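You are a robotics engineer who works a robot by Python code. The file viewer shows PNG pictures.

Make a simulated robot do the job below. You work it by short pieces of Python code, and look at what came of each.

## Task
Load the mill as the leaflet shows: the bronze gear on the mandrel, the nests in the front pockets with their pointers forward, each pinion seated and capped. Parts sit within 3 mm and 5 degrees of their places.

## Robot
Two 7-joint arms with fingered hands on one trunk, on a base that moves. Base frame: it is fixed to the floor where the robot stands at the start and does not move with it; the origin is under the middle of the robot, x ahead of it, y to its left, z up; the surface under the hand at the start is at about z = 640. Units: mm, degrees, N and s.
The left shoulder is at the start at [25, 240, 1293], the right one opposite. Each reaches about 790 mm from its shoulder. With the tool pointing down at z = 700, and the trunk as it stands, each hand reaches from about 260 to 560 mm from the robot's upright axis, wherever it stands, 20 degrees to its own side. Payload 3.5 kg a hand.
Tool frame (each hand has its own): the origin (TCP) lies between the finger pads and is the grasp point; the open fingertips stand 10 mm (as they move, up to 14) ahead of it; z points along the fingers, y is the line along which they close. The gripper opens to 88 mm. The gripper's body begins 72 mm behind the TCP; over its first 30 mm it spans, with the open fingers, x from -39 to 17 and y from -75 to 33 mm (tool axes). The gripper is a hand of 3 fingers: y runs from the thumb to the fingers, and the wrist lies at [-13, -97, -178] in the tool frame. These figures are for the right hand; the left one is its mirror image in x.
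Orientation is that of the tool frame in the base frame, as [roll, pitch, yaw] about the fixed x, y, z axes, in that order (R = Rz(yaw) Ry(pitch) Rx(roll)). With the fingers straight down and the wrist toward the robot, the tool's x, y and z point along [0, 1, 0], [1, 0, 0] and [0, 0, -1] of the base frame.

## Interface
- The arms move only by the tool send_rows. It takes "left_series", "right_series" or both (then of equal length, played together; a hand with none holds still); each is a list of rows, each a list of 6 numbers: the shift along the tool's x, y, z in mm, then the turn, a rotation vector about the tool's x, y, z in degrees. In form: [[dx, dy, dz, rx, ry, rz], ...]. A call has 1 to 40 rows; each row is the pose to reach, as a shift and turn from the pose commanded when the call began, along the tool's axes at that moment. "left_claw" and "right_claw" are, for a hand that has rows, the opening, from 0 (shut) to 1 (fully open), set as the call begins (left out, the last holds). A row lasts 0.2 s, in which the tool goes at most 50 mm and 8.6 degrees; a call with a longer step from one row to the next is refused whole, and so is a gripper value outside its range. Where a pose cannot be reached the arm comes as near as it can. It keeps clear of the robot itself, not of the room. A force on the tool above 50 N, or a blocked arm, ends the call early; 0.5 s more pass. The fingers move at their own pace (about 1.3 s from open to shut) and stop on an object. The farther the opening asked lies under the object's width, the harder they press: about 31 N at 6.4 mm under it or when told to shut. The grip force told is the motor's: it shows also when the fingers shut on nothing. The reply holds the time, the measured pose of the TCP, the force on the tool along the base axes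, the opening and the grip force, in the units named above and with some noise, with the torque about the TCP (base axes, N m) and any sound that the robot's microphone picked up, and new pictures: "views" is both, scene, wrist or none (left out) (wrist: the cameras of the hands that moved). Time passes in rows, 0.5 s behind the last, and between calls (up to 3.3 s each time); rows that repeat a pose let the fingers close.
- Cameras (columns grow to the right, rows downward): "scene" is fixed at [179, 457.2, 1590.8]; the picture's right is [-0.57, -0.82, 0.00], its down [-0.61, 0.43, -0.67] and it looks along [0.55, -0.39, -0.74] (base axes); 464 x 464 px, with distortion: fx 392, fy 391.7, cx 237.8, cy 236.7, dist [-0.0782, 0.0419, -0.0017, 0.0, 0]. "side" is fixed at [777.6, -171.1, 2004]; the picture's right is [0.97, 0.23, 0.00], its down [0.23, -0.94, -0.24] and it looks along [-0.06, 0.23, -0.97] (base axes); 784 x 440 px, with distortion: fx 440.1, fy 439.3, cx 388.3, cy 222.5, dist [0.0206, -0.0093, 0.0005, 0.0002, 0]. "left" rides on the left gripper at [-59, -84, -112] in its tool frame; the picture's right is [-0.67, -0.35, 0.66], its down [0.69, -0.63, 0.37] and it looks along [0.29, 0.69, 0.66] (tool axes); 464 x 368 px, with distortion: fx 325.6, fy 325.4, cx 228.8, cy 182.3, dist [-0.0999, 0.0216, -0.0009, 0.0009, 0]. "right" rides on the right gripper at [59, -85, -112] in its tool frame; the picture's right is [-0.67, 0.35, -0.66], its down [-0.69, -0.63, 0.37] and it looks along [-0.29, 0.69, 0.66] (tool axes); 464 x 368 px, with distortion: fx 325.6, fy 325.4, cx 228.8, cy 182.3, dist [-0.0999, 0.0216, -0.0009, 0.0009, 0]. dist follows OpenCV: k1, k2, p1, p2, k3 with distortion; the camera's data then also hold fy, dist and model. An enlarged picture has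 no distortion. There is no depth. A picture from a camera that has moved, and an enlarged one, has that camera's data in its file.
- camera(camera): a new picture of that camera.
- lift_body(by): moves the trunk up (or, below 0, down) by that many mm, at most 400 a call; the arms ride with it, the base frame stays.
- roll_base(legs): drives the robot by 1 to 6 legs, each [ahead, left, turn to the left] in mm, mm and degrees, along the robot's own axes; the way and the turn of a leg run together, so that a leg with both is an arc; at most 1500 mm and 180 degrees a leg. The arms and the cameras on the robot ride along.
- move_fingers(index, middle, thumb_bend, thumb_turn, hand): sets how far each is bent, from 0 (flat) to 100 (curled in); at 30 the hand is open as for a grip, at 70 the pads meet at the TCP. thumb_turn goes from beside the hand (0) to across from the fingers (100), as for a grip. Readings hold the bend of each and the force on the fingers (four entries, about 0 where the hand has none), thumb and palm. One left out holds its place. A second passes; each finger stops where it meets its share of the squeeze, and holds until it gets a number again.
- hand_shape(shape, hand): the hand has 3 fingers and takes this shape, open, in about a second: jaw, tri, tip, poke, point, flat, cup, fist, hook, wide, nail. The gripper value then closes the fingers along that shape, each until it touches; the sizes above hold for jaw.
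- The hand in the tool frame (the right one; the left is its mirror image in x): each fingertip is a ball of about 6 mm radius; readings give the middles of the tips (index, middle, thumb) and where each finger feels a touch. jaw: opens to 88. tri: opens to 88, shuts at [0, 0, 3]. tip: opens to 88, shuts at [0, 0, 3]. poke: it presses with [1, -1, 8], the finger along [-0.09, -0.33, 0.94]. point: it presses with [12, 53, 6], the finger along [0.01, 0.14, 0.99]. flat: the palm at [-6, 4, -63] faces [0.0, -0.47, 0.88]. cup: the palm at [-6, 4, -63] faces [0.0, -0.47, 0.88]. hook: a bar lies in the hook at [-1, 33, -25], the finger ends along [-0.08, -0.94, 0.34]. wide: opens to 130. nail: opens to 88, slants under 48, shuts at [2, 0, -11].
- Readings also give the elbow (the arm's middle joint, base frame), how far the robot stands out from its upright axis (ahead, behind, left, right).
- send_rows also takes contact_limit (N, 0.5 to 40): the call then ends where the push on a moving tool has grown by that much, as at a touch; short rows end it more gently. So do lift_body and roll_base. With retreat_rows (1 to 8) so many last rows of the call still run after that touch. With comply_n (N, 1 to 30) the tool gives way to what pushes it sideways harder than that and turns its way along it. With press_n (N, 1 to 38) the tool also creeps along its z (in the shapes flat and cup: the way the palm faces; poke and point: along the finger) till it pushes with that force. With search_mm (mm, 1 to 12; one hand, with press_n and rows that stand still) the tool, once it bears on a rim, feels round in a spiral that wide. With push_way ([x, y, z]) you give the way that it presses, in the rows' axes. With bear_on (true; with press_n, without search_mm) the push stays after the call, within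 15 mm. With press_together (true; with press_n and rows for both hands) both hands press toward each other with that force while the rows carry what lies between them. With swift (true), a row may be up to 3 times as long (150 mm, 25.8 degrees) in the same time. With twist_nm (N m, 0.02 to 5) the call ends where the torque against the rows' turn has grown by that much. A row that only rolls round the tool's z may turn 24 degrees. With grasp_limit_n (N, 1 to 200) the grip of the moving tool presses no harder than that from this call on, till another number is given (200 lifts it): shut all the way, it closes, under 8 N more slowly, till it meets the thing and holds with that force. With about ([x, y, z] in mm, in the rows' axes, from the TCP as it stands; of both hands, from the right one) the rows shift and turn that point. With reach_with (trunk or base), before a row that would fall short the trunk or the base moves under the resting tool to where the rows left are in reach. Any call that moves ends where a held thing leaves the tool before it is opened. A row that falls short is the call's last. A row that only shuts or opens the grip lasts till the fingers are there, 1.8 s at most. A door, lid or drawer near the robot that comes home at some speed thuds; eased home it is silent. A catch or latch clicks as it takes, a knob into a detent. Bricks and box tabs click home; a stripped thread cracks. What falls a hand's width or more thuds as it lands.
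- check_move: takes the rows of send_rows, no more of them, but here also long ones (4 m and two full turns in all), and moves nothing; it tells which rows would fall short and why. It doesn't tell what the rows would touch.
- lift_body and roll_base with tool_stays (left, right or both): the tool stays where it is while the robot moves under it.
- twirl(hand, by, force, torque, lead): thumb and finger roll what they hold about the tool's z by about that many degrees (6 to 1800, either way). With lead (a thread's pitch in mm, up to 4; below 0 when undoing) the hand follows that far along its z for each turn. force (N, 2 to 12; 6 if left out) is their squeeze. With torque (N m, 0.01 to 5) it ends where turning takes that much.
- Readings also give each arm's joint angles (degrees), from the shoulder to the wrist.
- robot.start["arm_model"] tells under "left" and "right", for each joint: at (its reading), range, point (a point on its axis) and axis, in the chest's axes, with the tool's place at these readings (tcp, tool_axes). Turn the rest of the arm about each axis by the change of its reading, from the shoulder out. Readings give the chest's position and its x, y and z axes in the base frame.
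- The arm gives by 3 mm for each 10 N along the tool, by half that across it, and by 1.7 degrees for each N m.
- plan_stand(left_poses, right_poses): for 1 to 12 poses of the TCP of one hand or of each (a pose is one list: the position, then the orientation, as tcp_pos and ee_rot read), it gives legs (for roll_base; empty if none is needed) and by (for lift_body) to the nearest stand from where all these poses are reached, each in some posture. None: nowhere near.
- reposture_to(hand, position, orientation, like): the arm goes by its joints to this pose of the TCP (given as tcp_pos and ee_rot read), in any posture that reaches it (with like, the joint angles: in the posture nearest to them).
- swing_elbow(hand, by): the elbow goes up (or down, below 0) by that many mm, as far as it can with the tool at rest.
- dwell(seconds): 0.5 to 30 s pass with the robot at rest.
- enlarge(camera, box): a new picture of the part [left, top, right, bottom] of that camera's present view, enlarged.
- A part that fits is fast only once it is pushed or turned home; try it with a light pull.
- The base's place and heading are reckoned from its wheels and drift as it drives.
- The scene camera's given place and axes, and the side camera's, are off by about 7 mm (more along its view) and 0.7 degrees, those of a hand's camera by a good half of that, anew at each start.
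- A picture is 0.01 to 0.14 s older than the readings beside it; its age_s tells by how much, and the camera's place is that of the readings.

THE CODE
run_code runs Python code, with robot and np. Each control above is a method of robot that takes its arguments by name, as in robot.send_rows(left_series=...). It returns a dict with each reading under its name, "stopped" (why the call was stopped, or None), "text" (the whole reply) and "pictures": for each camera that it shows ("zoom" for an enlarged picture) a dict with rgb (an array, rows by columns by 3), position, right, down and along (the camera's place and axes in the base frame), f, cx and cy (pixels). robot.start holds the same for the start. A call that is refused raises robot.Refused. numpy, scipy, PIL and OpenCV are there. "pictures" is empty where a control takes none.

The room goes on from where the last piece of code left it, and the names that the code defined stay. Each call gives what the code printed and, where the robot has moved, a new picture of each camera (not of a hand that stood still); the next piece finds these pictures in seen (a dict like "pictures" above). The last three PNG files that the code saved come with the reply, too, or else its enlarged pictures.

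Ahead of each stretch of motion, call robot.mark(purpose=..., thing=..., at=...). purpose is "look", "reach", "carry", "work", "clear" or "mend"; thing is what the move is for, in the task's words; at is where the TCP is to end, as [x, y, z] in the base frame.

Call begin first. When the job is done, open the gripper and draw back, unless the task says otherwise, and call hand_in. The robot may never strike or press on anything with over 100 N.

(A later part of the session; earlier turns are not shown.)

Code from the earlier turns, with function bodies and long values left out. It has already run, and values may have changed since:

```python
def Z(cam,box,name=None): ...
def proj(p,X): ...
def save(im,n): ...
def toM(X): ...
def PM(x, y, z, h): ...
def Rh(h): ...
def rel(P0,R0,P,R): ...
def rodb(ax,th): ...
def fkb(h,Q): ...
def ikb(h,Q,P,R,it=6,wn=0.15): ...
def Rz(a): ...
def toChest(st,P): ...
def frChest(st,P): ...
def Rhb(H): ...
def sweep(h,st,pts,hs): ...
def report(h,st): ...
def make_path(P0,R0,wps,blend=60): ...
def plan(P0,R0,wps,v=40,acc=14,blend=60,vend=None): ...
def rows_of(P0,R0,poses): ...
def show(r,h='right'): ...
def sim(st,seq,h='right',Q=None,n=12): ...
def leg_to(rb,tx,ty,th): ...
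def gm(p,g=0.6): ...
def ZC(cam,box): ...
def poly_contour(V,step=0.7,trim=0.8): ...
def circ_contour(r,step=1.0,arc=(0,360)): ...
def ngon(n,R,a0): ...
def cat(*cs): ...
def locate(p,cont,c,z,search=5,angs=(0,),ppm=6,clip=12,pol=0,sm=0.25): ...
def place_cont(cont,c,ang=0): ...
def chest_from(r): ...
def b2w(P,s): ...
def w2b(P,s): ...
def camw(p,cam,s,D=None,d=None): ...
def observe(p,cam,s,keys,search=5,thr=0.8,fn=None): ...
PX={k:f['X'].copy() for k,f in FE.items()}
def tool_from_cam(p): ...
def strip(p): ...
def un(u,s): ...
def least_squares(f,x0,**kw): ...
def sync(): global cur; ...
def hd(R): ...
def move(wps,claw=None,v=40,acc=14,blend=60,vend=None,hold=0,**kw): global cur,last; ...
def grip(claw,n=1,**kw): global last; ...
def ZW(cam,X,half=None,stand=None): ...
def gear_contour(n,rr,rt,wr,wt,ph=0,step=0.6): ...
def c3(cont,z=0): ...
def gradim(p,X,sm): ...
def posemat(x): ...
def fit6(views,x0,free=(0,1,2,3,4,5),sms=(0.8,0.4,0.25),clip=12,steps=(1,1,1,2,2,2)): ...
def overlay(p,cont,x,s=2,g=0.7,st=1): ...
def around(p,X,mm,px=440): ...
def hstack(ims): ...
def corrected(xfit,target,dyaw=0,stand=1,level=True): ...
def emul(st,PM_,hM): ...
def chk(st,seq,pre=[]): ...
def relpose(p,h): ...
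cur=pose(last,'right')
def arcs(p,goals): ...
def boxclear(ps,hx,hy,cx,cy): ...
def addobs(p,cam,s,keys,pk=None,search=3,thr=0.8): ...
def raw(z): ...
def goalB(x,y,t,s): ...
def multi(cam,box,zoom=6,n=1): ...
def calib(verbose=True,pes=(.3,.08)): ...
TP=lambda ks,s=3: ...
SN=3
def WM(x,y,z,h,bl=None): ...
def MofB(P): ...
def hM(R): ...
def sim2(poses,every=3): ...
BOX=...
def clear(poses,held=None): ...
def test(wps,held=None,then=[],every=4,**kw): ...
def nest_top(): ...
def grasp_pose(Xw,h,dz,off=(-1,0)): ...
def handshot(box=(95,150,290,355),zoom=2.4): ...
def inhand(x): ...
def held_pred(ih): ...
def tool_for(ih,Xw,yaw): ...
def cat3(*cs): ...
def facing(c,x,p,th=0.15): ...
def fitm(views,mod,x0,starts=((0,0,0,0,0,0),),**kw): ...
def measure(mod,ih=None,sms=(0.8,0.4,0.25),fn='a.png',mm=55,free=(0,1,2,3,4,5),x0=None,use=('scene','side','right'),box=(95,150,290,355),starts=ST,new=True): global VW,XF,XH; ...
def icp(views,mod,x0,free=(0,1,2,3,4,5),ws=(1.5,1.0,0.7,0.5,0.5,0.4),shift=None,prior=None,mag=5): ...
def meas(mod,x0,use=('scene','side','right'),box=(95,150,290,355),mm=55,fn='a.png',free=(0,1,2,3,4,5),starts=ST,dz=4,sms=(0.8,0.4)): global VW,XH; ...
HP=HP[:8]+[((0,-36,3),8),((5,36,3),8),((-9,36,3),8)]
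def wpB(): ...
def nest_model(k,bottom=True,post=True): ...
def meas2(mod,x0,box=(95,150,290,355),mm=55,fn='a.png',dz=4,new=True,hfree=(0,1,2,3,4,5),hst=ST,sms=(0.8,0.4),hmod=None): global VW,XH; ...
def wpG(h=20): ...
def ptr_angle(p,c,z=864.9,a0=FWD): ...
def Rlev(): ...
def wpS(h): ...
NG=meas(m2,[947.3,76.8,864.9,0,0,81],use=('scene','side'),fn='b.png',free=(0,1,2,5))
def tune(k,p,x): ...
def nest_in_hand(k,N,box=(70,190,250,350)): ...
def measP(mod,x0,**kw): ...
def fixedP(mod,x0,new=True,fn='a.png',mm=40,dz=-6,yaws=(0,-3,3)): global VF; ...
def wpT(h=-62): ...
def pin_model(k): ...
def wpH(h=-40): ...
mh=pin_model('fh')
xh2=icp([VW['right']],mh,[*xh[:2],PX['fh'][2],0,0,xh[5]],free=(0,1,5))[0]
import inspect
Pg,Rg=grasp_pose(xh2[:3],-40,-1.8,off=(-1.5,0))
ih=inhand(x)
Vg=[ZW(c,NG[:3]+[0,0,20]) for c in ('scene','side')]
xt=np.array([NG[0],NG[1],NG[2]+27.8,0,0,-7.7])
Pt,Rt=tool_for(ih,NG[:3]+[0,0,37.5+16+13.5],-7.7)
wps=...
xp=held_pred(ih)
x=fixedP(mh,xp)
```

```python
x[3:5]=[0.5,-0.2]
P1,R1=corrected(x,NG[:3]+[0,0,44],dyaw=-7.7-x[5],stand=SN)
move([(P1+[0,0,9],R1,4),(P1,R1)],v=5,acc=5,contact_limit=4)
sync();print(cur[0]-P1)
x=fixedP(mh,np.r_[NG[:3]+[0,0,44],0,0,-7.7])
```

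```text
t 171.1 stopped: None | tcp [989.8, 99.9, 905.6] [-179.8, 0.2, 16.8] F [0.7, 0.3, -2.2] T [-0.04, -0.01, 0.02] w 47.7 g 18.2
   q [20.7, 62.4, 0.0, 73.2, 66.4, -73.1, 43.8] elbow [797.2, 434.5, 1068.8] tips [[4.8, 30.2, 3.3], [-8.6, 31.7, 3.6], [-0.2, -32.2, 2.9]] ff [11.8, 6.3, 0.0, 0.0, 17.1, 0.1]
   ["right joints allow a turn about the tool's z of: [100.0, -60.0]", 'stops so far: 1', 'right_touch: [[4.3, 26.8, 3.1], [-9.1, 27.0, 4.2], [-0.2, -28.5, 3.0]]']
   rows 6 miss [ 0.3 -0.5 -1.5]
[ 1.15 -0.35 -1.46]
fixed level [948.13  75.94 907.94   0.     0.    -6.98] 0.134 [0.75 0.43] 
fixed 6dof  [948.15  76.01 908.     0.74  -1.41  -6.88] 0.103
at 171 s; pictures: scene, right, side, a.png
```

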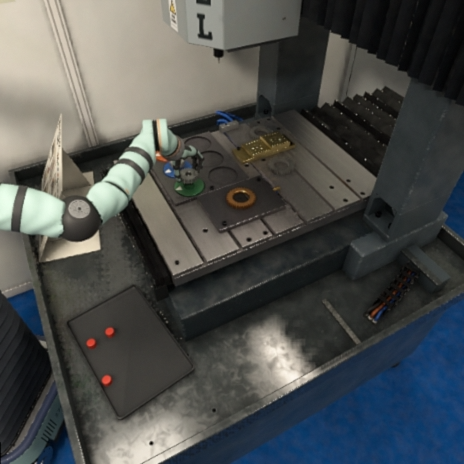

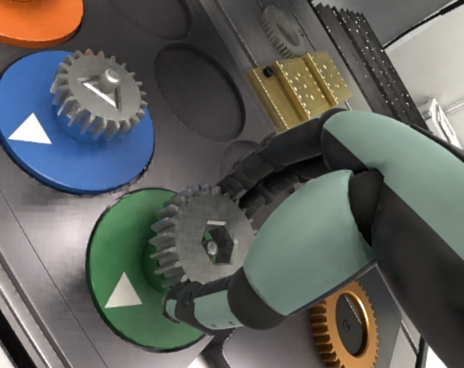

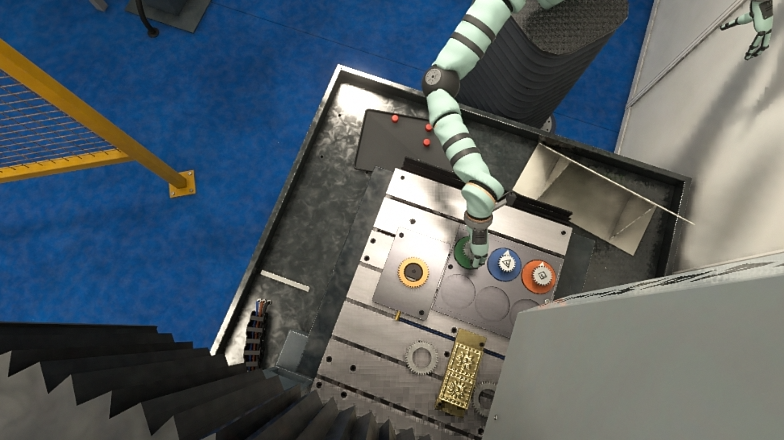

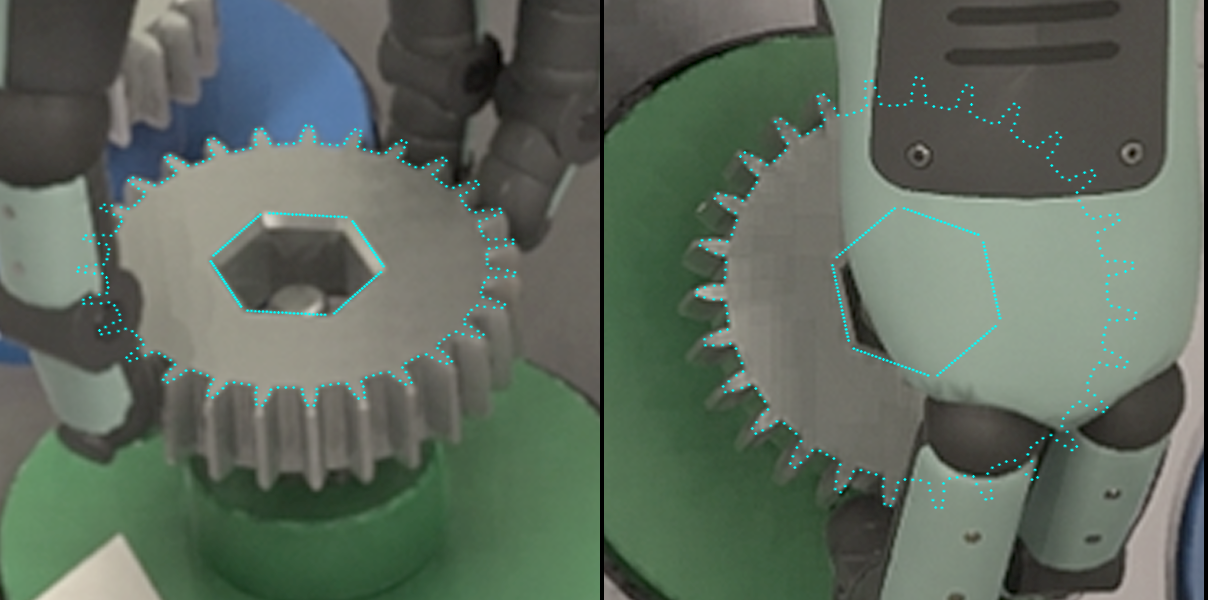

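```python
x[3:5]=[0.4,-0.7]
P2,R2=corrected(x,np.array([947.45,76.4,NG[2]+27.8]),dyaw=-0.3,stand=SN)
move([(P2+[0,0,13],R2,1),(P2-[0,0,4],R2)],v=2.5,acc=2.5,contact_limit=8)
sync();print(cur[0]-P2)
x=fixedP(mh,np.r_[NG[:3]+[0,0,27.8+max(0,(cur[0]-P2)[2])],0,0,-7.7])
```

```text
t 173.3 stopped: None | tcp [988.3, 99.8, 889.6] [179.5, 0.8, 16.7] F [-0.4, -1.4, 5.0] T [-0.01, 0.02, 0.01] w 46.7 g 17.9
   q [20.3, 61.0, -0.8, 72.0, 63.7, -70.2, 42.8] elbow [797.0, 437.1, 1061.1] tips [[4.0, 30.6, 3.7], [-10.0, 30.5, 4.4], [0.5, -33.5, 1.7]] ff [12.3, 6.9, 0.1, 0.0, 17.3, 0.0]
   ["right joints allow a turn about the tool's z of: [90.0, -60.0]", 'stops so far: 1', 'right_touch: [[2.7, 26.9, 3.4], [-8.8, 26.8, 4.6], [0.2, -29.5, 2.3]]']
   rows 10 miss [-1.6 -0.6  3.5]
[-0.86 -1.64  0.21]
fixed level [946.84  76.16 892.68   0.     0.    -7.96] 0.101 [0.86 0.46] 
fixed 6dof  [946.85  76.15 892.67  -0.22   0.06  -8.01] 0.101
at 173 s; pictures: scene, right, side, a.png
```

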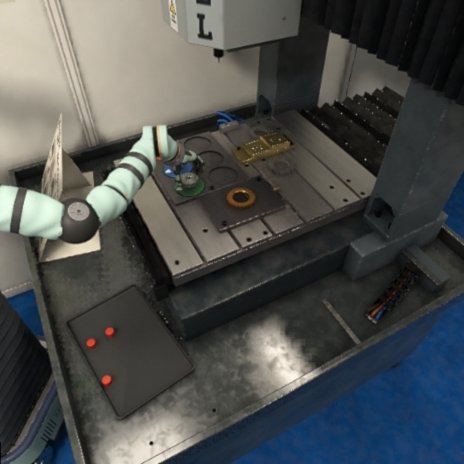

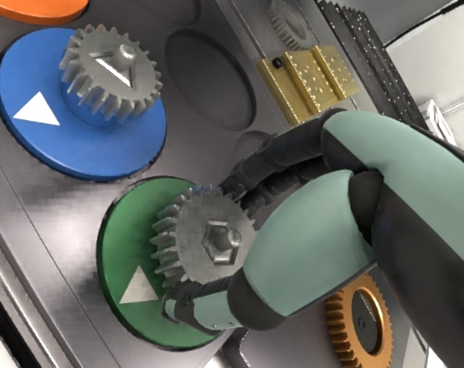

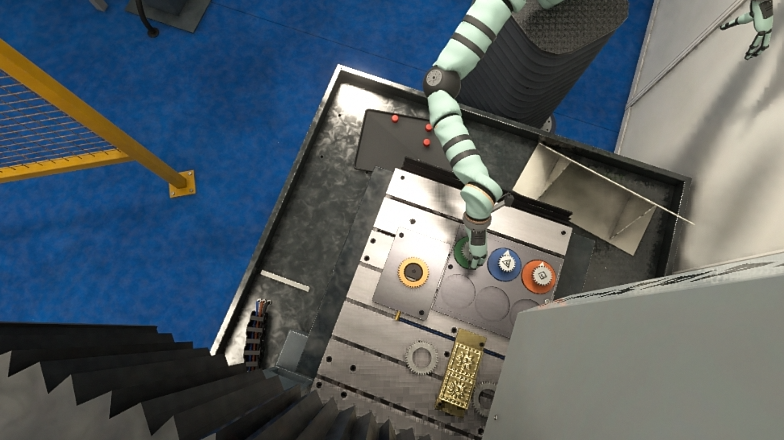

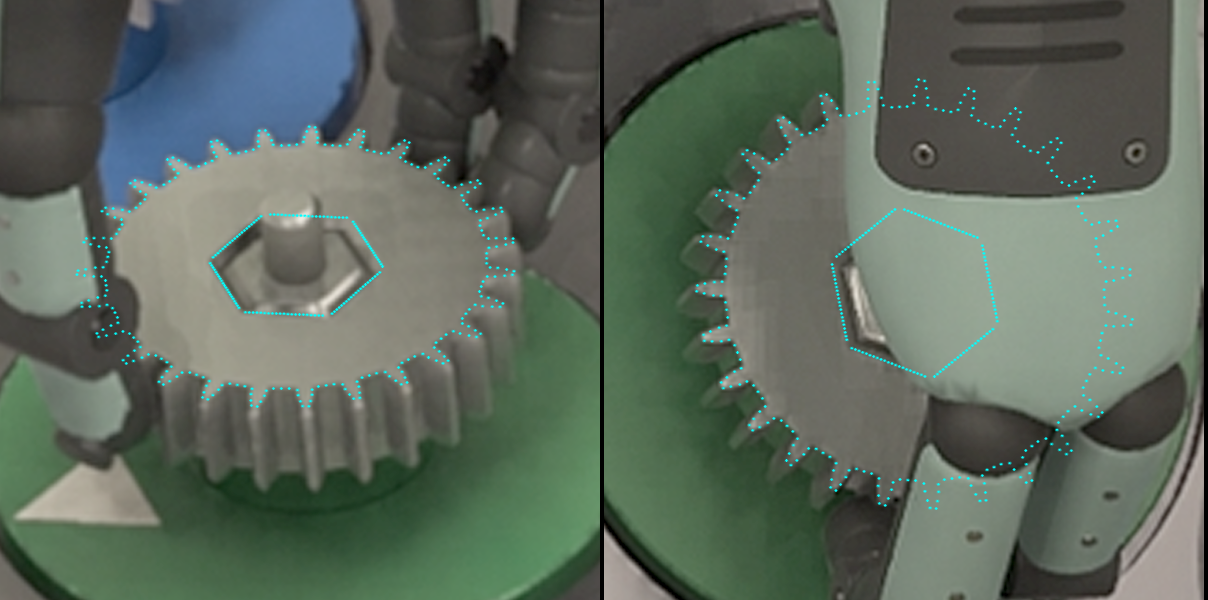

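```python
PH=x.copy()
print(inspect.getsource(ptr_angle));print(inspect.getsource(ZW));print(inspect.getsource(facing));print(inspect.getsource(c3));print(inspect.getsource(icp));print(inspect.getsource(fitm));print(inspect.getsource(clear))
print(ptr_angle(VF[0],np.array([947.0,76.2]),864.8))
CV={k:[ZW(c,PX[k]) for c in ('scene','side')] for k in ('c1','c2','c3')}
rows=[hstack([around(CV[k][i],PX[k]-[0,0,7],22,400) for k in CV]) for i in (0,1)]
save(np.vstack([r if isinstance(r,np.ndarray) else np.array(r) for r in rows]),'a.png') if False else None
save(hstack([overlay(around(CV[k][0],PX[k]-[0,0,7],22,400),c3(circ_contour(11.4,1)),np.r_[PX[k],0,0,0],1,st=4) for k in CV]),'a.png')
save(hstack([overlay(around(CV[k][1],PX[k]-[0,0,7],22,400),c3(circ_contour(11.4,1)),np.r_[PX[k],0,0,0],1,st=4) for k in CV]),'b.png')
print({k:PX[k] for k in CV})
```

```text
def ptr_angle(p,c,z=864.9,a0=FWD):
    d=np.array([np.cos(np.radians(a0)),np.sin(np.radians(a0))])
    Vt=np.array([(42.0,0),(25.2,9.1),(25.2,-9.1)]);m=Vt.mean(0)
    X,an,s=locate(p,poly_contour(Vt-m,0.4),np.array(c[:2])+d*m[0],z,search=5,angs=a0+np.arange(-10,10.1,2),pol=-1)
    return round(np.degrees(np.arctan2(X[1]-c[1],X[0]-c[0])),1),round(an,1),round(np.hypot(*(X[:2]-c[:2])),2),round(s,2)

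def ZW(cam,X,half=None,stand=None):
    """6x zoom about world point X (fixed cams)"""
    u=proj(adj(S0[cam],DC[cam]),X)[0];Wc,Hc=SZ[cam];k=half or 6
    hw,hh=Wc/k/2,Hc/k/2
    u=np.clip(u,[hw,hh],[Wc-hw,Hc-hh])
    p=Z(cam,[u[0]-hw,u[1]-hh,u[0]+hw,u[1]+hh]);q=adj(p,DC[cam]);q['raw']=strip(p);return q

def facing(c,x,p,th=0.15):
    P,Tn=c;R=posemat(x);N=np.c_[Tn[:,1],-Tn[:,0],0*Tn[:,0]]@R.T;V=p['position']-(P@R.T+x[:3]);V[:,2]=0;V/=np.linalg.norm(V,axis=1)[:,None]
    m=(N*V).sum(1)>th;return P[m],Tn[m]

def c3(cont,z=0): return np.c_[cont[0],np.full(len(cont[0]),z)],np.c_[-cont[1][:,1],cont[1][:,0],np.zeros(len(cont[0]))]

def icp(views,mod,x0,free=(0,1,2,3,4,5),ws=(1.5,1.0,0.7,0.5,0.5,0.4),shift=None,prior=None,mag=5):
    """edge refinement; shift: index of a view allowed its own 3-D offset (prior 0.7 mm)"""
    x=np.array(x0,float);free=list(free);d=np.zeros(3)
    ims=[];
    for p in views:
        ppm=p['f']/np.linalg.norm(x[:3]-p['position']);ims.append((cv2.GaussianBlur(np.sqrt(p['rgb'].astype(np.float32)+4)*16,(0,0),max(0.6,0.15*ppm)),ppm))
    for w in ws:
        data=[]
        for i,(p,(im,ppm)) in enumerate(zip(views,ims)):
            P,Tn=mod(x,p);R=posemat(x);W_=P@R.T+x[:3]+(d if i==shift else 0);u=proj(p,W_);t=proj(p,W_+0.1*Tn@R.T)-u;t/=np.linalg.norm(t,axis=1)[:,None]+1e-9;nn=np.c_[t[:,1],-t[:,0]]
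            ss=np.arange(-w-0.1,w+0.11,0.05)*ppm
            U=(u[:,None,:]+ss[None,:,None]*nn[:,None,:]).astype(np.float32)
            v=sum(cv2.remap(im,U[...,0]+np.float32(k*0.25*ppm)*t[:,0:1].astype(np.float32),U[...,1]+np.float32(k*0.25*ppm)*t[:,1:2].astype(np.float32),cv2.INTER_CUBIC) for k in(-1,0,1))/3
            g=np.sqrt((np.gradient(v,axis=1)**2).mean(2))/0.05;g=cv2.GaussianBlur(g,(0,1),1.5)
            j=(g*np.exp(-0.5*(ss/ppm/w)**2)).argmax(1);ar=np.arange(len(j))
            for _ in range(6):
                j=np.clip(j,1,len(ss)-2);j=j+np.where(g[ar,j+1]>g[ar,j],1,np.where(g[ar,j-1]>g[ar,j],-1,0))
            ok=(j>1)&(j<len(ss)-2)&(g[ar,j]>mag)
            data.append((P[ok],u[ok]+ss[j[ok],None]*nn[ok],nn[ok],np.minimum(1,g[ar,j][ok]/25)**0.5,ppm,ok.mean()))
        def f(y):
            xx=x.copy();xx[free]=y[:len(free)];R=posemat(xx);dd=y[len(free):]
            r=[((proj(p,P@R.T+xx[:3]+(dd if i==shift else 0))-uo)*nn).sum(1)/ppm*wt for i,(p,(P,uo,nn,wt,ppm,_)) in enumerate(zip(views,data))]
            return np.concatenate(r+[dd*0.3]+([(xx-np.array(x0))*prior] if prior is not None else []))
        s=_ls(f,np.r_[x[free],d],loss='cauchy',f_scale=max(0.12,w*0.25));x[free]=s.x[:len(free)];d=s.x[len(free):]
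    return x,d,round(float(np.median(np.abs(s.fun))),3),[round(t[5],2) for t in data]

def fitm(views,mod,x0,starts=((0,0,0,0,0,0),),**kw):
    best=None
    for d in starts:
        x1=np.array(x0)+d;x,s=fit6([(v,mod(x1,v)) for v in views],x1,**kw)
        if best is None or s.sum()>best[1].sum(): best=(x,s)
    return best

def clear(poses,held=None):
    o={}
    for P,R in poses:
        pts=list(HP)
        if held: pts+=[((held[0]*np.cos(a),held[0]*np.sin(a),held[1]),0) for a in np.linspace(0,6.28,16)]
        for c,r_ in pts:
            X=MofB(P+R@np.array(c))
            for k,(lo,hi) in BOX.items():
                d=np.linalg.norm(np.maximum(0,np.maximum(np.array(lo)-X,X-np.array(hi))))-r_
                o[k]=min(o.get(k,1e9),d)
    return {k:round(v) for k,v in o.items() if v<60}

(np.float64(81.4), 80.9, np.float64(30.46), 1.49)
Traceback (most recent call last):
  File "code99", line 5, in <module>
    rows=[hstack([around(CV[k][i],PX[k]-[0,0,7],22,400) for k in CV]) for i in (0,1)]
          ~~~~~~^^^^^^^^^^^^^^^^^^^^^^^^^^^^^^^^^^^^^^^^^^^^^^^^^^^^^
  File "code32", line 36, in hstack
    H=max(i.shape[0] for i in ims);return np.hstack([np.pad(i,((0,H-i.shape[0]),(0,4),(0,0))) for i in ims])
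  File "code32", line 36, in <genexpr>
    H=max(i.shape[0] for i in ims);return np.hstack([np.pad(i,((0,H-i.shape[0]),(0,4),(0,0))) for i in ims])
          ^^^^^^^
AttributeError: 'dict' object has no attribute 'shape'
at 173 s; pictures: 548_zoom.png, 549_zoom.png, 550_zoom.png
```

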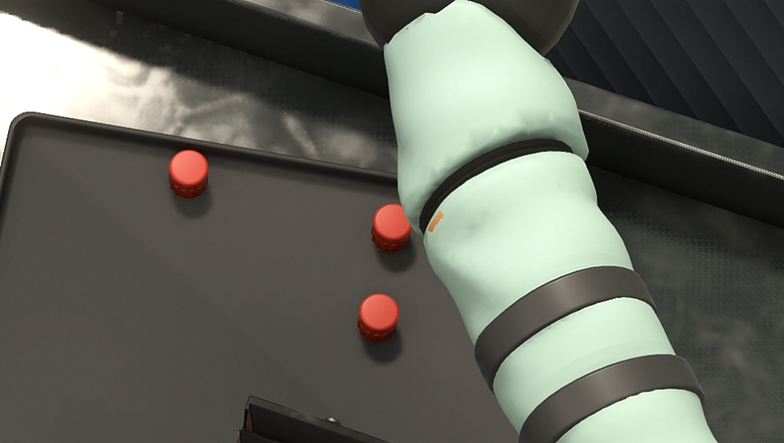

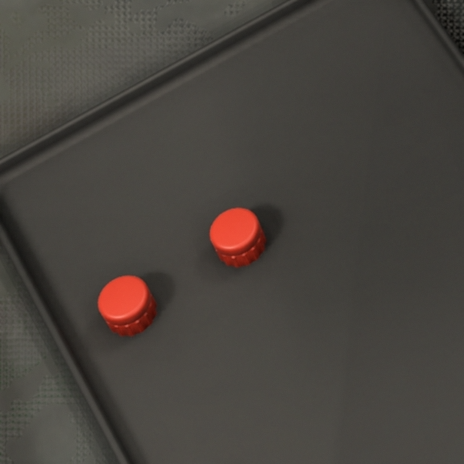

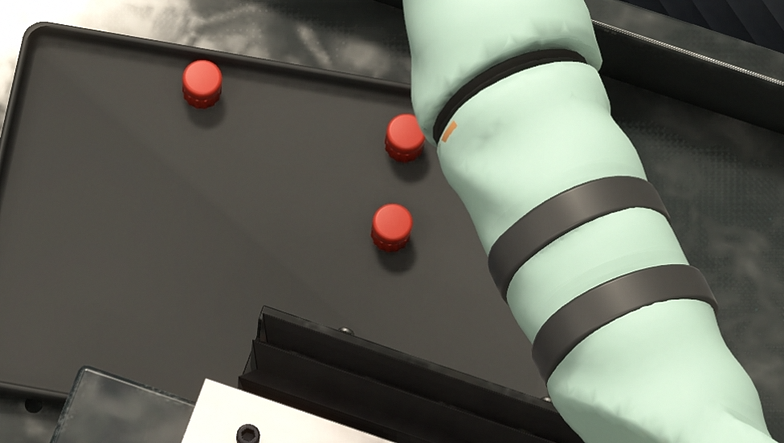

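```python
def cap0(x,p): return cat3(c3(circ_contour(11.2,0.5),-0.5),facing(c3(circ_contour(11.6,0.5),-16.5),x,p))
save(hstack([overlay(around(CV[k][0],PX[k]-[0,0,7],22,400),cap0(np.r_[PX[k],0,0,0],CV[k][0]),np.r_[PX[k],0,0,0],1,st=4) for k in CV]),'a.png')
save(hstack([overlay(around(CV[k][1],PX[k]-[0,0,7],22,400),cap0(np.r_[PX[k],0,0,0],CV[k][1]),np.r_[PX[k],0,0,0],1,st=4) for k in CV]),'b.png')
print({k:PX[k] for k in CV})
```

```text
{'c1': array([643.19, 508.51, 660.84]), 'c2': array([760.53, 503.93, 660.84]), 'c3': array([764.86, 449.53, 660.88])}
at 173 s; pictures: a.png, b.png
```

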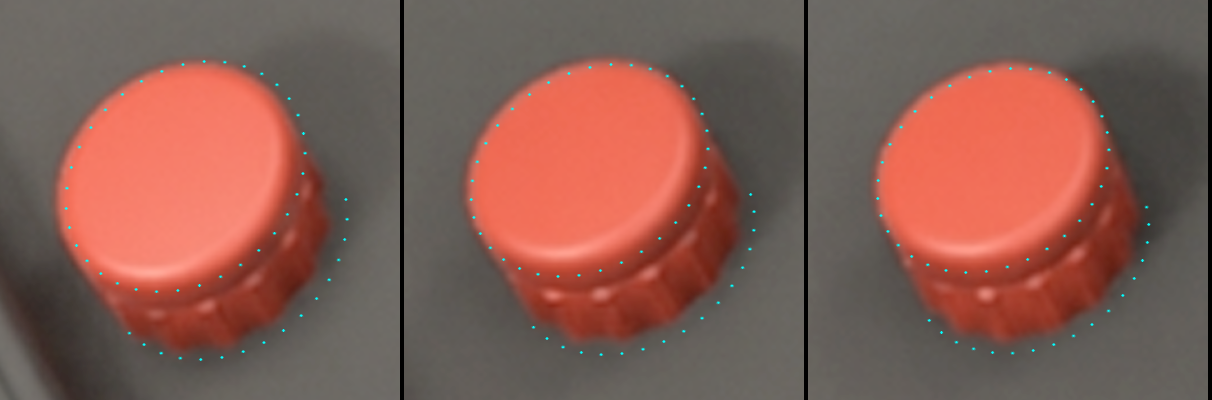

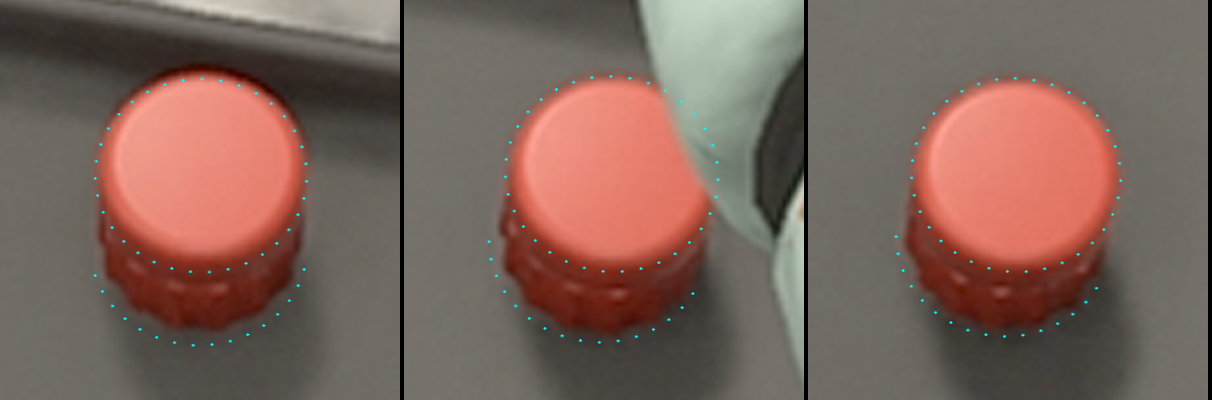

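```python
from scipy.spatial import ConvexHull
def cap_model(r=11.0,H=15.5,rk=11.2,rr=1.8,n=90):
    prof=[(r-rr+rr*np.sin(a),-rr+rr*np.cos(a)) for a in np.radians([0,15,30,45,60,75,90])]+[(rk,-H+0.6),(rk-0.5,-H)]
    a=np.linspace(0,2*np.pi,n,endpoint=False)
    P=np.vstack([np.c_[q*np.cos(a),q*np.sin(a),np.full(n,z)] for q,z in prof]);T=np.tile(np.c_[-np.sin(a),np.cos(a),0*a],(len(prof),1))
    def f(x,p):
        R=posemat(x);u=proj(p,P@R.T+x[:3]);v=ConvexHull(u).vertices
        Ps=[];Ts=[]
        for i,j in zip(v,np.roll(v,-1)):
            L=np.linalg.norm(P[j]-P[i])
            if L>4:
                t=(P[j]-P[i])/L
                for s in np.arange(0.8,L-0.5,0.8): Ps.append(P[i]+t*s);Ts.append(t)
            else: Ps.append(P[i]);Ts.append(T[i])
        return np.array(Ps),np.array(Ts)
    return f
def redview(p):
    q=dict(p);im=p['rgb'].astype(np.float32);d=np.clip((im[...,0]-im[...,1])/(im[...,0]+im[...,1]+20)*500,0,160)
    q['rgb']=np.repeat(d[...,None],3,2).astype(np.uint8);return q
best=[]
for r in (10.8,11.1):
  for H in (14,15,16):
    for rk in (r,r+0.3):
        m=cap_model(r,H,rk);o=[]
        for k in ('c1','c3'):
            x,_,e,f=icp(CV[k],m,np.r_[PX[k]+[0,0,.5],0,0,0],free=(0,1,2));o.append((np.round(x[:3],2),e))
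        print(r,H,rk,o)
```

```text
10.8 14 10.8 [(array([643.39, 509.1 , 662.59]), 0.121), (array([765.06, 449.58, 659.23]), 0.163)]
10.8 14 11.100000000000001 [(array([643.34, 509.24, 662.4 ]), 0.164), (array([765.07, 449.67, 659.87]), 0.147)]
10.8 15 10.8 [(array([643.07, 509.27, 661.91]), 0.141), (array([765.11, 449.57, 660.18]), 0.145)]
10.8 15 11.100000000000001 [(array([643.11, 509.25, 662.12]), 0.147), (array([765.1 , 449.67, 660.82]), 0.13)]
10.8 16 10.8 [(array([643.13, 509.22, 662.03]), 0.159), (array([765.13, 449.52, 661.23]), 0.146)]
10.8 16 11.100000000000001 [(array([643.21, 509.16, 662.32]), 0.136), (array([765.2 , 449.56, 661.66]), 0.147)]
11.1 14 11.1 [(array([643.23, 509.27, 661.48]), 0.101), (array([765.09, 449.6 , 659.85]), 0.138)]
11.1 14 11.4 [(array([643.28, 509.24, 661.56]), 0.118), (array([765.2 , 449.45, 660.64]), 0.163)]
11.1 15 11.1 [(array([643.24, 509.27, 661.4 ]), 0.097), (array([765.14, 449.59, 660.73]), 0.141)]
11.1 15 11.4 [(array([643.32, 509.19, 661.72]), 0.124), (array([765.24, 449.49, 661.2 ]), 0.133)]
11.1 16 11.1 [(array([643.3 , 509.25, 661.74]), 0.103), (array([765.23, 449.53, 661.52]), 0.114)]
11.1 16 11.4 [(array([643.48, 509.25, 661.94]), 0.136), (array([765.29, 449.55, 662.02]), 0.133)]
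at 173 s; pictures: none, as the robot has not moved
```

```python
mc=cap_model(11.1,15,11.1)
CX={}
for k in CV:
    x,_,e,f=icp(CV[k],mc,np.r_[PX[k]+[0,0,.5],0,0,0],free=(0,1,2));CX[k]=x;print(k,x,e,f,toM(x[:3]))
save(np.vstack([hstack([overlay(around(CV[k][i],PX[k]-[0,0,7],18,400),mc(CX[k],CV[k][i]),CX[k],1,st=2) for k in CV]) for i in (0,1)]),'a.png')
print(BOX, HP)
```

```text
c1 [643.24 509.27 661.4    0.     0.     0.  ] 0.097 [np.float64(0.84), np.float64(0.91)] [582.68 577.58 661.4 ]
c2 [760.96 504.08 660.7    0.     0.     0.  ] 0.134 [np.float64(0.85), np.float64(0.88)] [700.25 585.49 660.7 ]
c3 [765.14 449.59 660.73   0.     0.     0.  ] 0.141 [np.float64(0.85), np.float64(0.96)] [710.46 531.8  660.73]
{'table': ([665, -350, 790], [1168, 341, 852]), 'plate': ([730, -40, 850], [1170, 240, 867]), 'bellow': ([675, 330, 750], [1165, 397, 845]), 'saddle': ([596, -350, 640], [1250, 357, 765]), 'rimF': ([338, 665, 600], [1526, 690, 691]), 'rimS': ([338, -300, 600], [360, 690, 691]), 'leaf': ([1010, 430, 640], [1450, 660, 903]), 'head': ([1000, -300, 1185], [1340, 80, 1700]), 'pins': ([925, 172, 860], [1122, 190, 903])} [((-13, -97, -178), 58), ((-13, -64, -134), 45), ((-10, -30, -100), 28), ((-5, 10, -75), 24), ((0, -40, -55), 16), ((0, 40, -30), 14), ((66, -95, -122), 27), ((30, -80, -130), 14), ((0, -36, 3), 8), ((5, 36, 3), 8), ((-9, 36, 3), 8)]
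at 173 s; pictures: a.png
```

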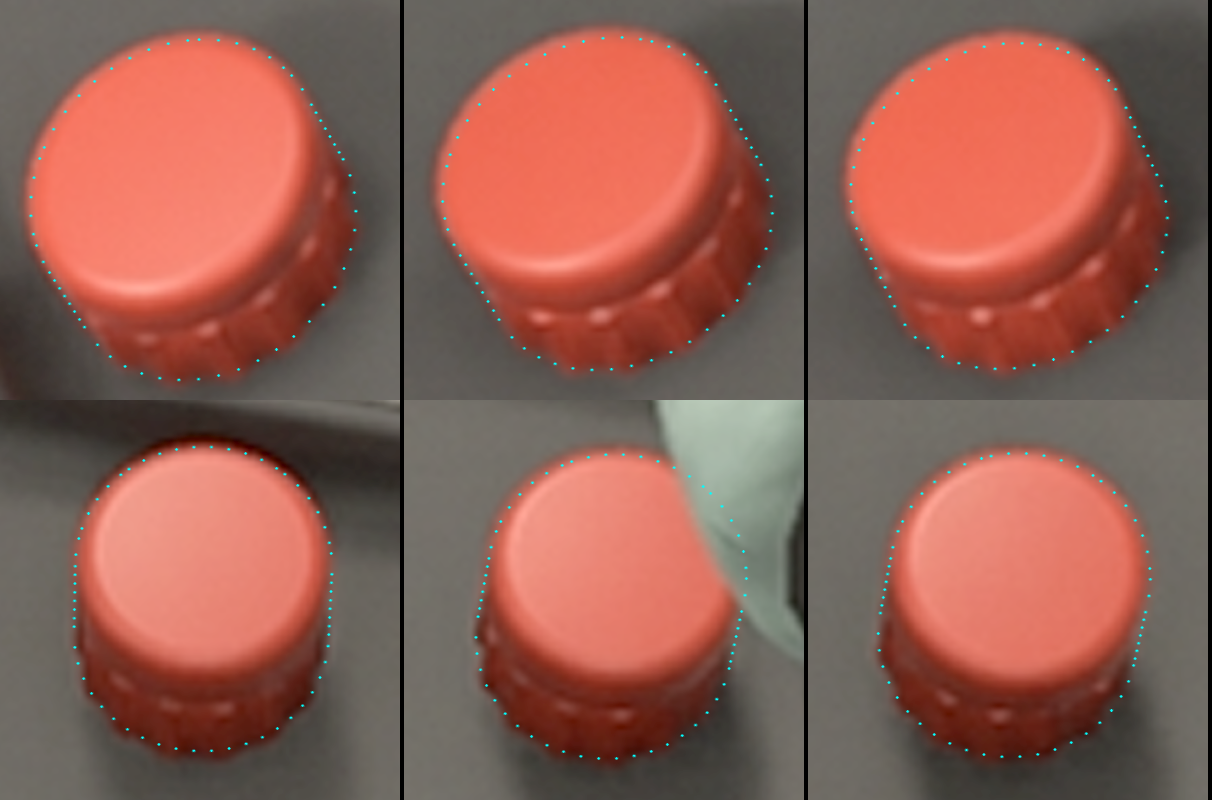

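```python
def redview(p):
    q=dict(p);im=p['rgb'].astype(np.float32);d=np.clip((im[...,0]-im[...,1]-4),0,55)/55
    q['rgb']=np.repeat(((d*14+2)**2-4).clip(0,255)[...,None],3,2).astype(np.uint8);return q
RV={k:[redview(p) for p in CV[k]] for k in CV}
for r in (10.8,11.1,11.4):
  for H in (15,15.6,16.2):
    for rk in (r,r+0.3):
        m=cap_model(r,H,rk);o=[]
        for k in ('c1','c3'):
            x,_,e,f=icp(RV[k],m,np.r_[PX[k]+[0,0,.5],0,0,0],free=(0,1,2));o.append((np.round(x[:3],2),e))
        print(r,H,round(rk,1),o)
```

```text
10.8 15 10.8 [(array([643.21, 509.02, 660.11]), 0.158), (array([764.76, 449.6 , 660.13]), 0.16)]
10.8 15 11.1 [(array([643.06, 509.23, 661.11]), 0.124), (array([764.72, 449.75, 660.96]), 0.153)]
10.8 15.6 10.8 [(array([643.22, 509.03, 660.69]), 0.149), (array([764.52, 450.05, 661.37]), 0.122)]
10.8 15.6 11.1 [(array([642.9 , 509.34, 662.78]), 0.127), (array([764.61, 449.76, 662.09]), 0.142)]
10.8 16.2 10.8 [(array([643.02, 508.81, 663.94]), 0.137), (array([764.59, 449.98, 661.74]), 0.143)]
10.8 16.2 11.1 [(array([643.23, 509.03, 663.99]), 0.163), (array([764.7 , 449.76, 662.53]), 0.138)]
11.1 15 11.1 [(array([643.24, 509.1 , 663.2 ]), 0.123), (array([765.  , 449.39, 663.28]), 0.124)]
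11.1 15 11.4 [(array([643.25, 509.14, 663.16]), 0.137), (array([765.02, 449.49, 663.07]), 0.142)]
11.1 15.6 11.1 [(array([643.11, 509.39, 662.41]), 0.111), (array([764.83, 449.76, 661.78]), 0.117)]
11.1 15.6 11.4 [(array([643.27, 509.13, 663.1 ]), 0.129), (array([765.03, 449.49, 663.11]), 0.129)]
11.1 16.2 11.1 [(array([643.24, 509.17, 663.07]), 0.15), (array([764.9 , 449.76, 662.03]), 0.118)]
11.1 16.2 11.4 [(array([643.27, 509.15, 663.21]), 0.111), (array([765.02, 449.45, 663.08]), 0.134)]
11.4 15 11.4 [(array([643.32, 509.28, 662.3 ]), 0.145), (array([765.01, 449.52, 662.01]), 0.129)]
11.4 15 11.7 [(array([643.35, 509.27, 662.43]), 0.106), (array([765.07, 449.48, 662.22]), 0.141)]
11.4 15.6 11.4 [(array([643.35, 509.29, 662.44]), 0.135), (array([765.03, 449.48, 662.18]), 0.126)]
11.4 15.6 11.7 [(array([643.4 , 509.33, 662.46]), 0.118), (array([765.13, 449.57, 662.38]), 0.133)]
11.4 16.2 11.4 [(array([643.35, 509.29, 662.52]), 0.107), (array([765.11, 449.56, 662.38]), 0.138)]
11.4 16.2 11.7 [(array([643.44, 509.34, 662.46]), 0.108), (array([765.14, 449.62, 662.55]), 0.136)]
at 173 s; pictures: none, as the robot has not moved
```

```python
mc=cap_model(11.3,16,11.5)
for k in CV:
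    x,_,e,f=icp(RV[k],mc,np.r_[PX[k]+[0,0,1],0,0,0],free=(0,1,2));CX[k]=x;print(k,x,e,f,toM(x[:3]))
Pg,Rg=grasp_pose(np.r_[CX['c3'][:2],661.7],-45,-2.0,off=(-1.5,0));print(Pg,MofB(Pg))
wps=[(cur[0]+[0,0,55],cur[1],25),WM(810,275,955,-62,110),WM(680,435,940,-52,70),WM(700,520,800,-45,60),(Pg+[0,0,62],Rg,20),(Pg+[0,0,36],Rg)]
test(wps,then=[(Pg,Rg)],every=50)
```

```text
c1 [643.31 509.27 662.86   0.     0.     0.  ] 0.132 [np.float64(0.9), np.float64(0.98)] [582.75 577.58 662.86]
c2 [760.9  504.18 662.62   0.     0.     0.  ] 0.122 [np.float64(0.89), np.float64(0.73)] [700.18 585.59 662.62]
c3 [765.07 449.51 662.6    0.     0.     0.  ] 0.126 [np.float64(0.93), np.float64(0.94)] [710.4  531.72 662.6 ]
[791.22 466.62 659.34] [711.46 532.79 659.7 ]
rows 20 clear {'table': 35, 'plate': 20, 'bellow': 47, 'pins': 16}
0 [935. 180. 898.] -69 err 0.0 [ 21.  61.  -0.  72.  64. -72.  43.] elb [ 722.  500. 1062.] wr [ 890.  268. 1075.]
19 [711. 533. 696.] -45 err 0.0 [-30.  -3.  50. 105.  79. -74. -43.] elb [685. 868. 936.] wr [634. 592. 873.]
every row is in reach
at 173 s; pictures: scene, side
```

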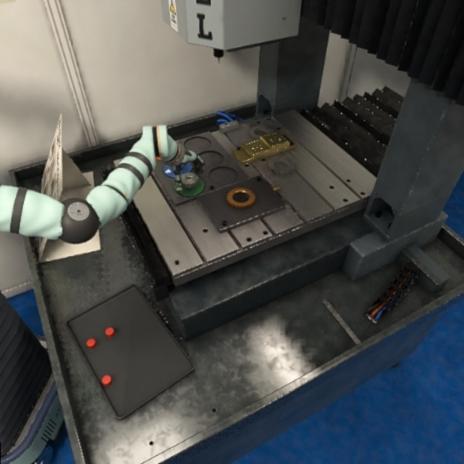

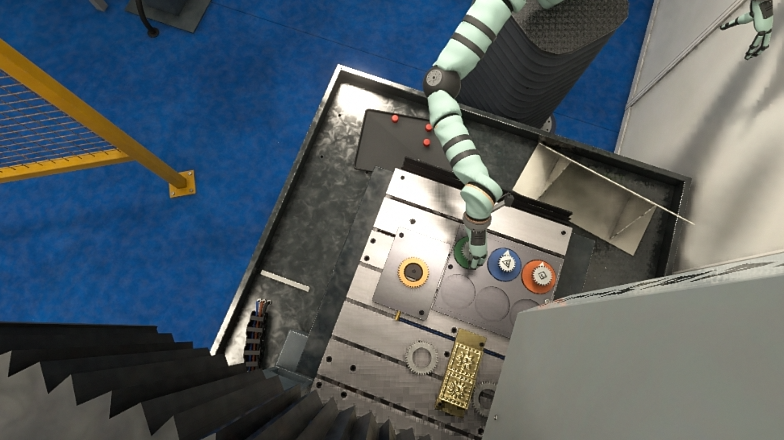

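```python
robot.mark(purpose='clear',thing='hexagon pinion',at=[float(a) for a in cur[0]+[0,0,55]])
grip(0.74);sync()
wps[0]=(cur[0]+[0,0,55],cur[1],25)
robot.mark(purpose='reach',thing='first cap',at=[float(a) for a in Pg])
move(wps);sync()
hv=camw(Z('right',(60,130,290,360)),'right',SN)
x0=np.r_[CX['c3'][:2],661.9,0,0,0]
xs,_=fitm([redview(hv)],mc,x0,[(a,b,0,0,0,0) for a in(-2,0,2) for b in (-2,0,2)],free=(0,1),sms=(0.8,0.4))
xc,_,e,f=icp([redview(hv)],mc,xs,free=(0,1));print(xc,e,f)
print(icp([redview(hv)],mc,xc,free=(0,1,2)))
save(overlay(around(hv,xc[:3]-[0,0,7],22,600),mc(xc,hv),xc,1,st=2),'a.png')
```

```text
t 175.9 stopped: None | tcp [988.2, 99.7, 890.1] [179.7, 0.7, 16.7] F [-0.5, 0.5, 0.0] T [-0.01, -0.01, -0.01] w 66.2 g 0.1
   q [20.2, 61.1, -0.7, 72.2, 64.0, -70.5, 42.9] elbow [797.0, 437.1, 1061.1] tips [[4.8, 38.1, 2.6], [-10.4, 38.6, 5.1], [0.7, -40.3, 3.8]] ff [0.0, 0.0, 0.1, 0.1, 0.0, 0.0]
   ["right joints allow a turn about the tool's z of: [90.0, -60.0]", 'stops so far: 1', 'right_mean force: [0.1, -0.1, 0.17]']
t 181.1 stopped: None | tcp [790.9, 467.2, 692.7] [-179.9, 0.2, 40.9] F [0.0, 0.6, 0.3] T [0.05, 0.02, 0.0] w 66.1 g 0.1
   q [-43.0, 13.3, 29.4, 103.8, 79.4, -49.6, -37.8] elbow [703.5, 793.8, 991.0] tips [[4.8, 38.1, 2.6], [-8.7, 39.3, 3.5], [0.7, -40.3, 3.8]] ff [0.1, 0.0, 0.0, 0.0, 0.0, 0.1]
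   ["right joints allow a turn about the tool's z of: [30.0, -360.0]", 'stops so far: 1']
   rows 20 miss [-0.3  0.6 -2.6]
[765.31 447.74 661.9    0.     0.     0.  ] 0.084 [np.float64(0.9)]
(array([765.37, 446.64, 660.55,   0.  ,   0.  ,   0.  ]), array([0., 0., 0.]), 0.055, [np.float64(0.88)])
at 181 s; pictures: scene, right, side, a.png
```

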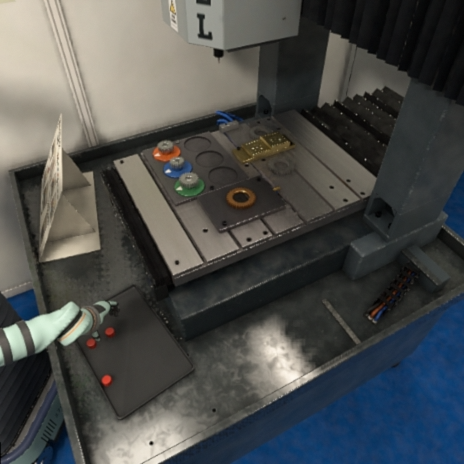

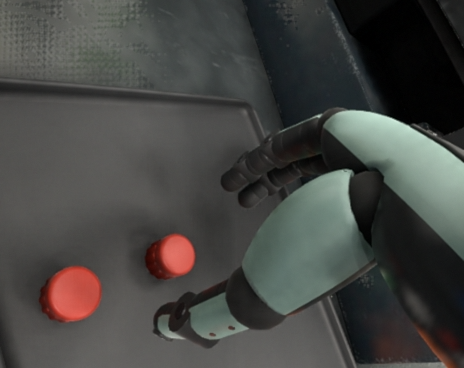

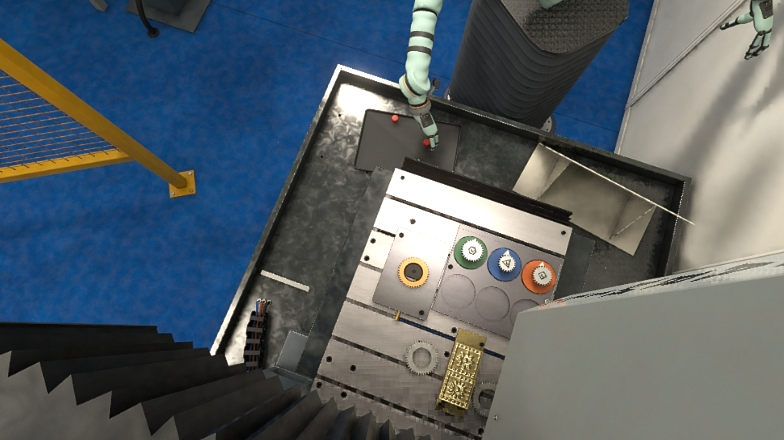

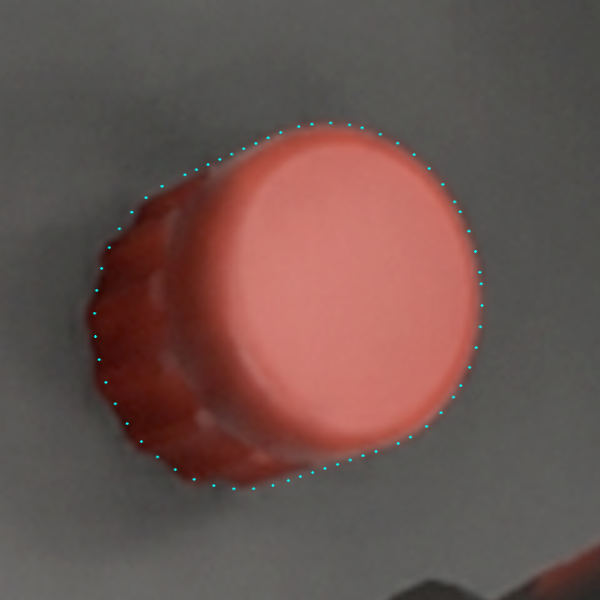

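```python
Pg,Rg=grasp_pose(np.r_[765.3,448.0,661.7],-45,-2.0,off=(-1.5,0))
robot.mark(purpose='reach',thing='first cap',at=[float(a) for a in Pg])
move([(Pg+[0,0,18],Rg,10),(Pg,Rg)],claw=0.48,v=12,acc=8,vend=3,contact_limit=8)
sync();print('settled miss',cur[0]-Pg)
def handcap(x0,free=(0,1),box=(130,170,290,320),fn='a.png',m=None):
    global hv
    m=m or mc;hv=camw(Z('right',box),'right',SN);rv=redview(hv)
    xs,_=fitm([rv],m,x0,[(a,b,0,0,0,0) for a in(-2,0,2) for b in (-2,0,2)],free=(0,1),sms=(0.8,0.4))
    xc,_,e,f=icp([rv],m,xs,free=free);print('hand',xc,e,f,'in hand',inhand(xc)[0])
    save(overlay(around(hv,xc[:3]-[0,0,7],26,600),m(xc,hv),xc,1,st=2),fn);return xc
xc=handcap(xc)
```

```text
t 183.1 stopped: None | tcp [791.7, 464.5, 657.0] [-179.7, -0.2, 41.2] F [-0.6, 1.1, 0.4] T [0.04, 0.0, 0.04] w 41.6 g 0.1
   q [-39.0, 13.4, 28.0, 95.4, 81.2, -46.5, -44.9] elbow [713.1, 780.1, 972.9] tips [[4.7, 26.9, 3.3], [-8.8, 27.1, 3.2], [-0.6, -26.3, 2.3]] ff [0.0, 0.0, 0.0, 0.0, 0.0, 0.0]
   ["right joints allow a turn about the tool's z of: [30.0, -360.0]", 'stops so far: 1']
   rows 6 miss [ 0.2 -0.6 -2.3]
settled miss [ 0.92 -1.11 -1.77]
hand [765.93 448.07 661.9    0.     0.     0.  ] 0.089 [np.float64(0.77)] in hand [-0.92 -1.11 -3.97]
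at 183 s; pictures: scene, right, side, a.png
```

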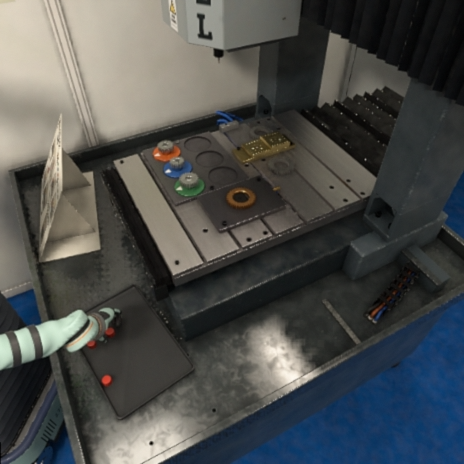

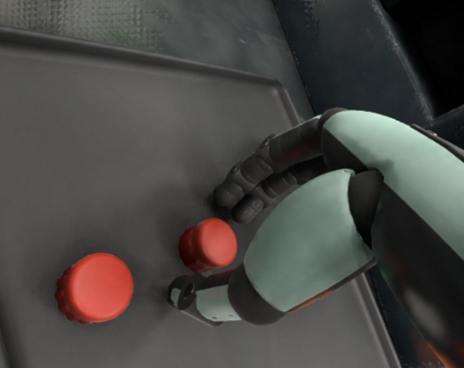

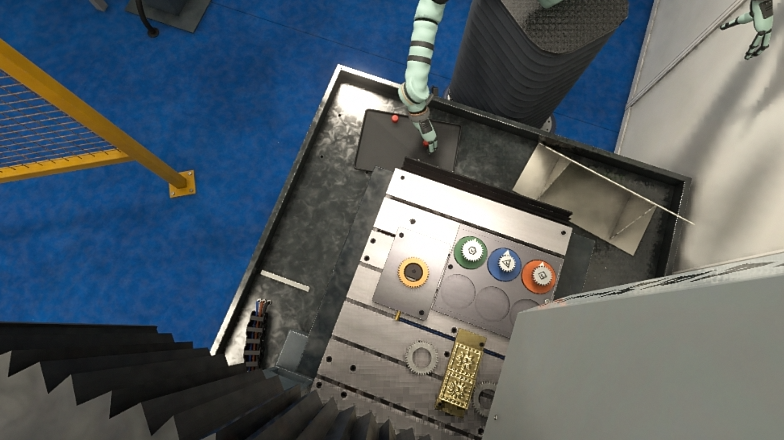

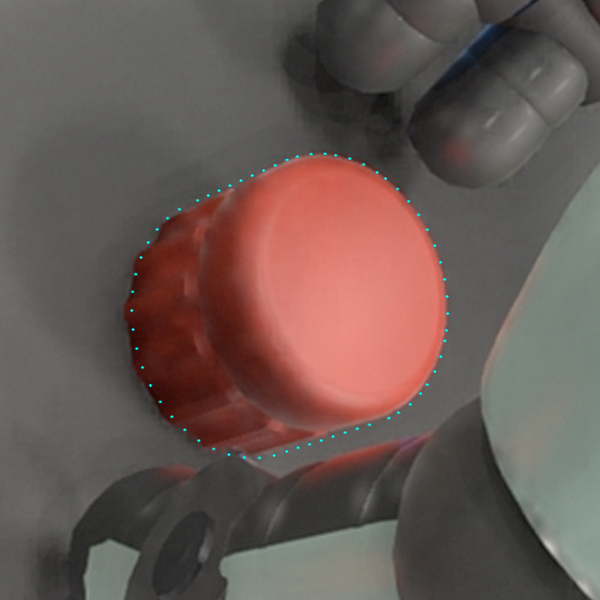

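```python
move([(cur[0]+[0,0,1.6]+cur[1]@np.array([0.3,-0.6,0]),cur[1])],claw=0.0,v=3,acc=3,hold=4,grasp_limit_n=18)
sync();xc=handcap(xc);print(icp([redview(hv)],mc,xc,free=(0,1,3,4)))
```

```text
t 185.2 stopped: None | tcp [792.2, 465.5, 659.0] [-179.7, -0.2, 41.2] F [0.0, -0.4, -0.8] T [0.0, 0.0, -0.04] w 14.5 g 12.8
   q [-39.3, 13.3, 28.1, 95.9, 81.3, -46.6, -44.8] elbow [710.3, 780.1, 973.5] tips [[5.7, 11.3, 3.5], [-8.9, 12.1, 3.1], [-0.6, -15.1, 2.5]] ff [6.9, 3.9, 0.0, 0.0, 11.2, 0.1]
   ["right joints allow a turn about the tool's z of: [30.0, -360.0]", 'stops so far: 1', 'right_mean force: [-0.12, -0.23, 0.12]', 'right_touch: [[4.4, 9.0, 3.3], [-6.3, 9.5, 2.8], [-0.7, -11.6, 2.7]]']
   rows 6 miss [-0.1  0.8 -0.2]
hand [764.36 446.63 661.9    0.     0.     0.  ] 0.057 [np.float64(0.52)] in hand [-2.62  1.5  -2.51]
(array([764.79, 447.14, 661.9 ,  -2.85,   3.49,   0.  ]), array([0., 0., 0.]), 0.047, [np.float64(0.56)])
at 185 s; pictures: scene, right, side, a.png
```

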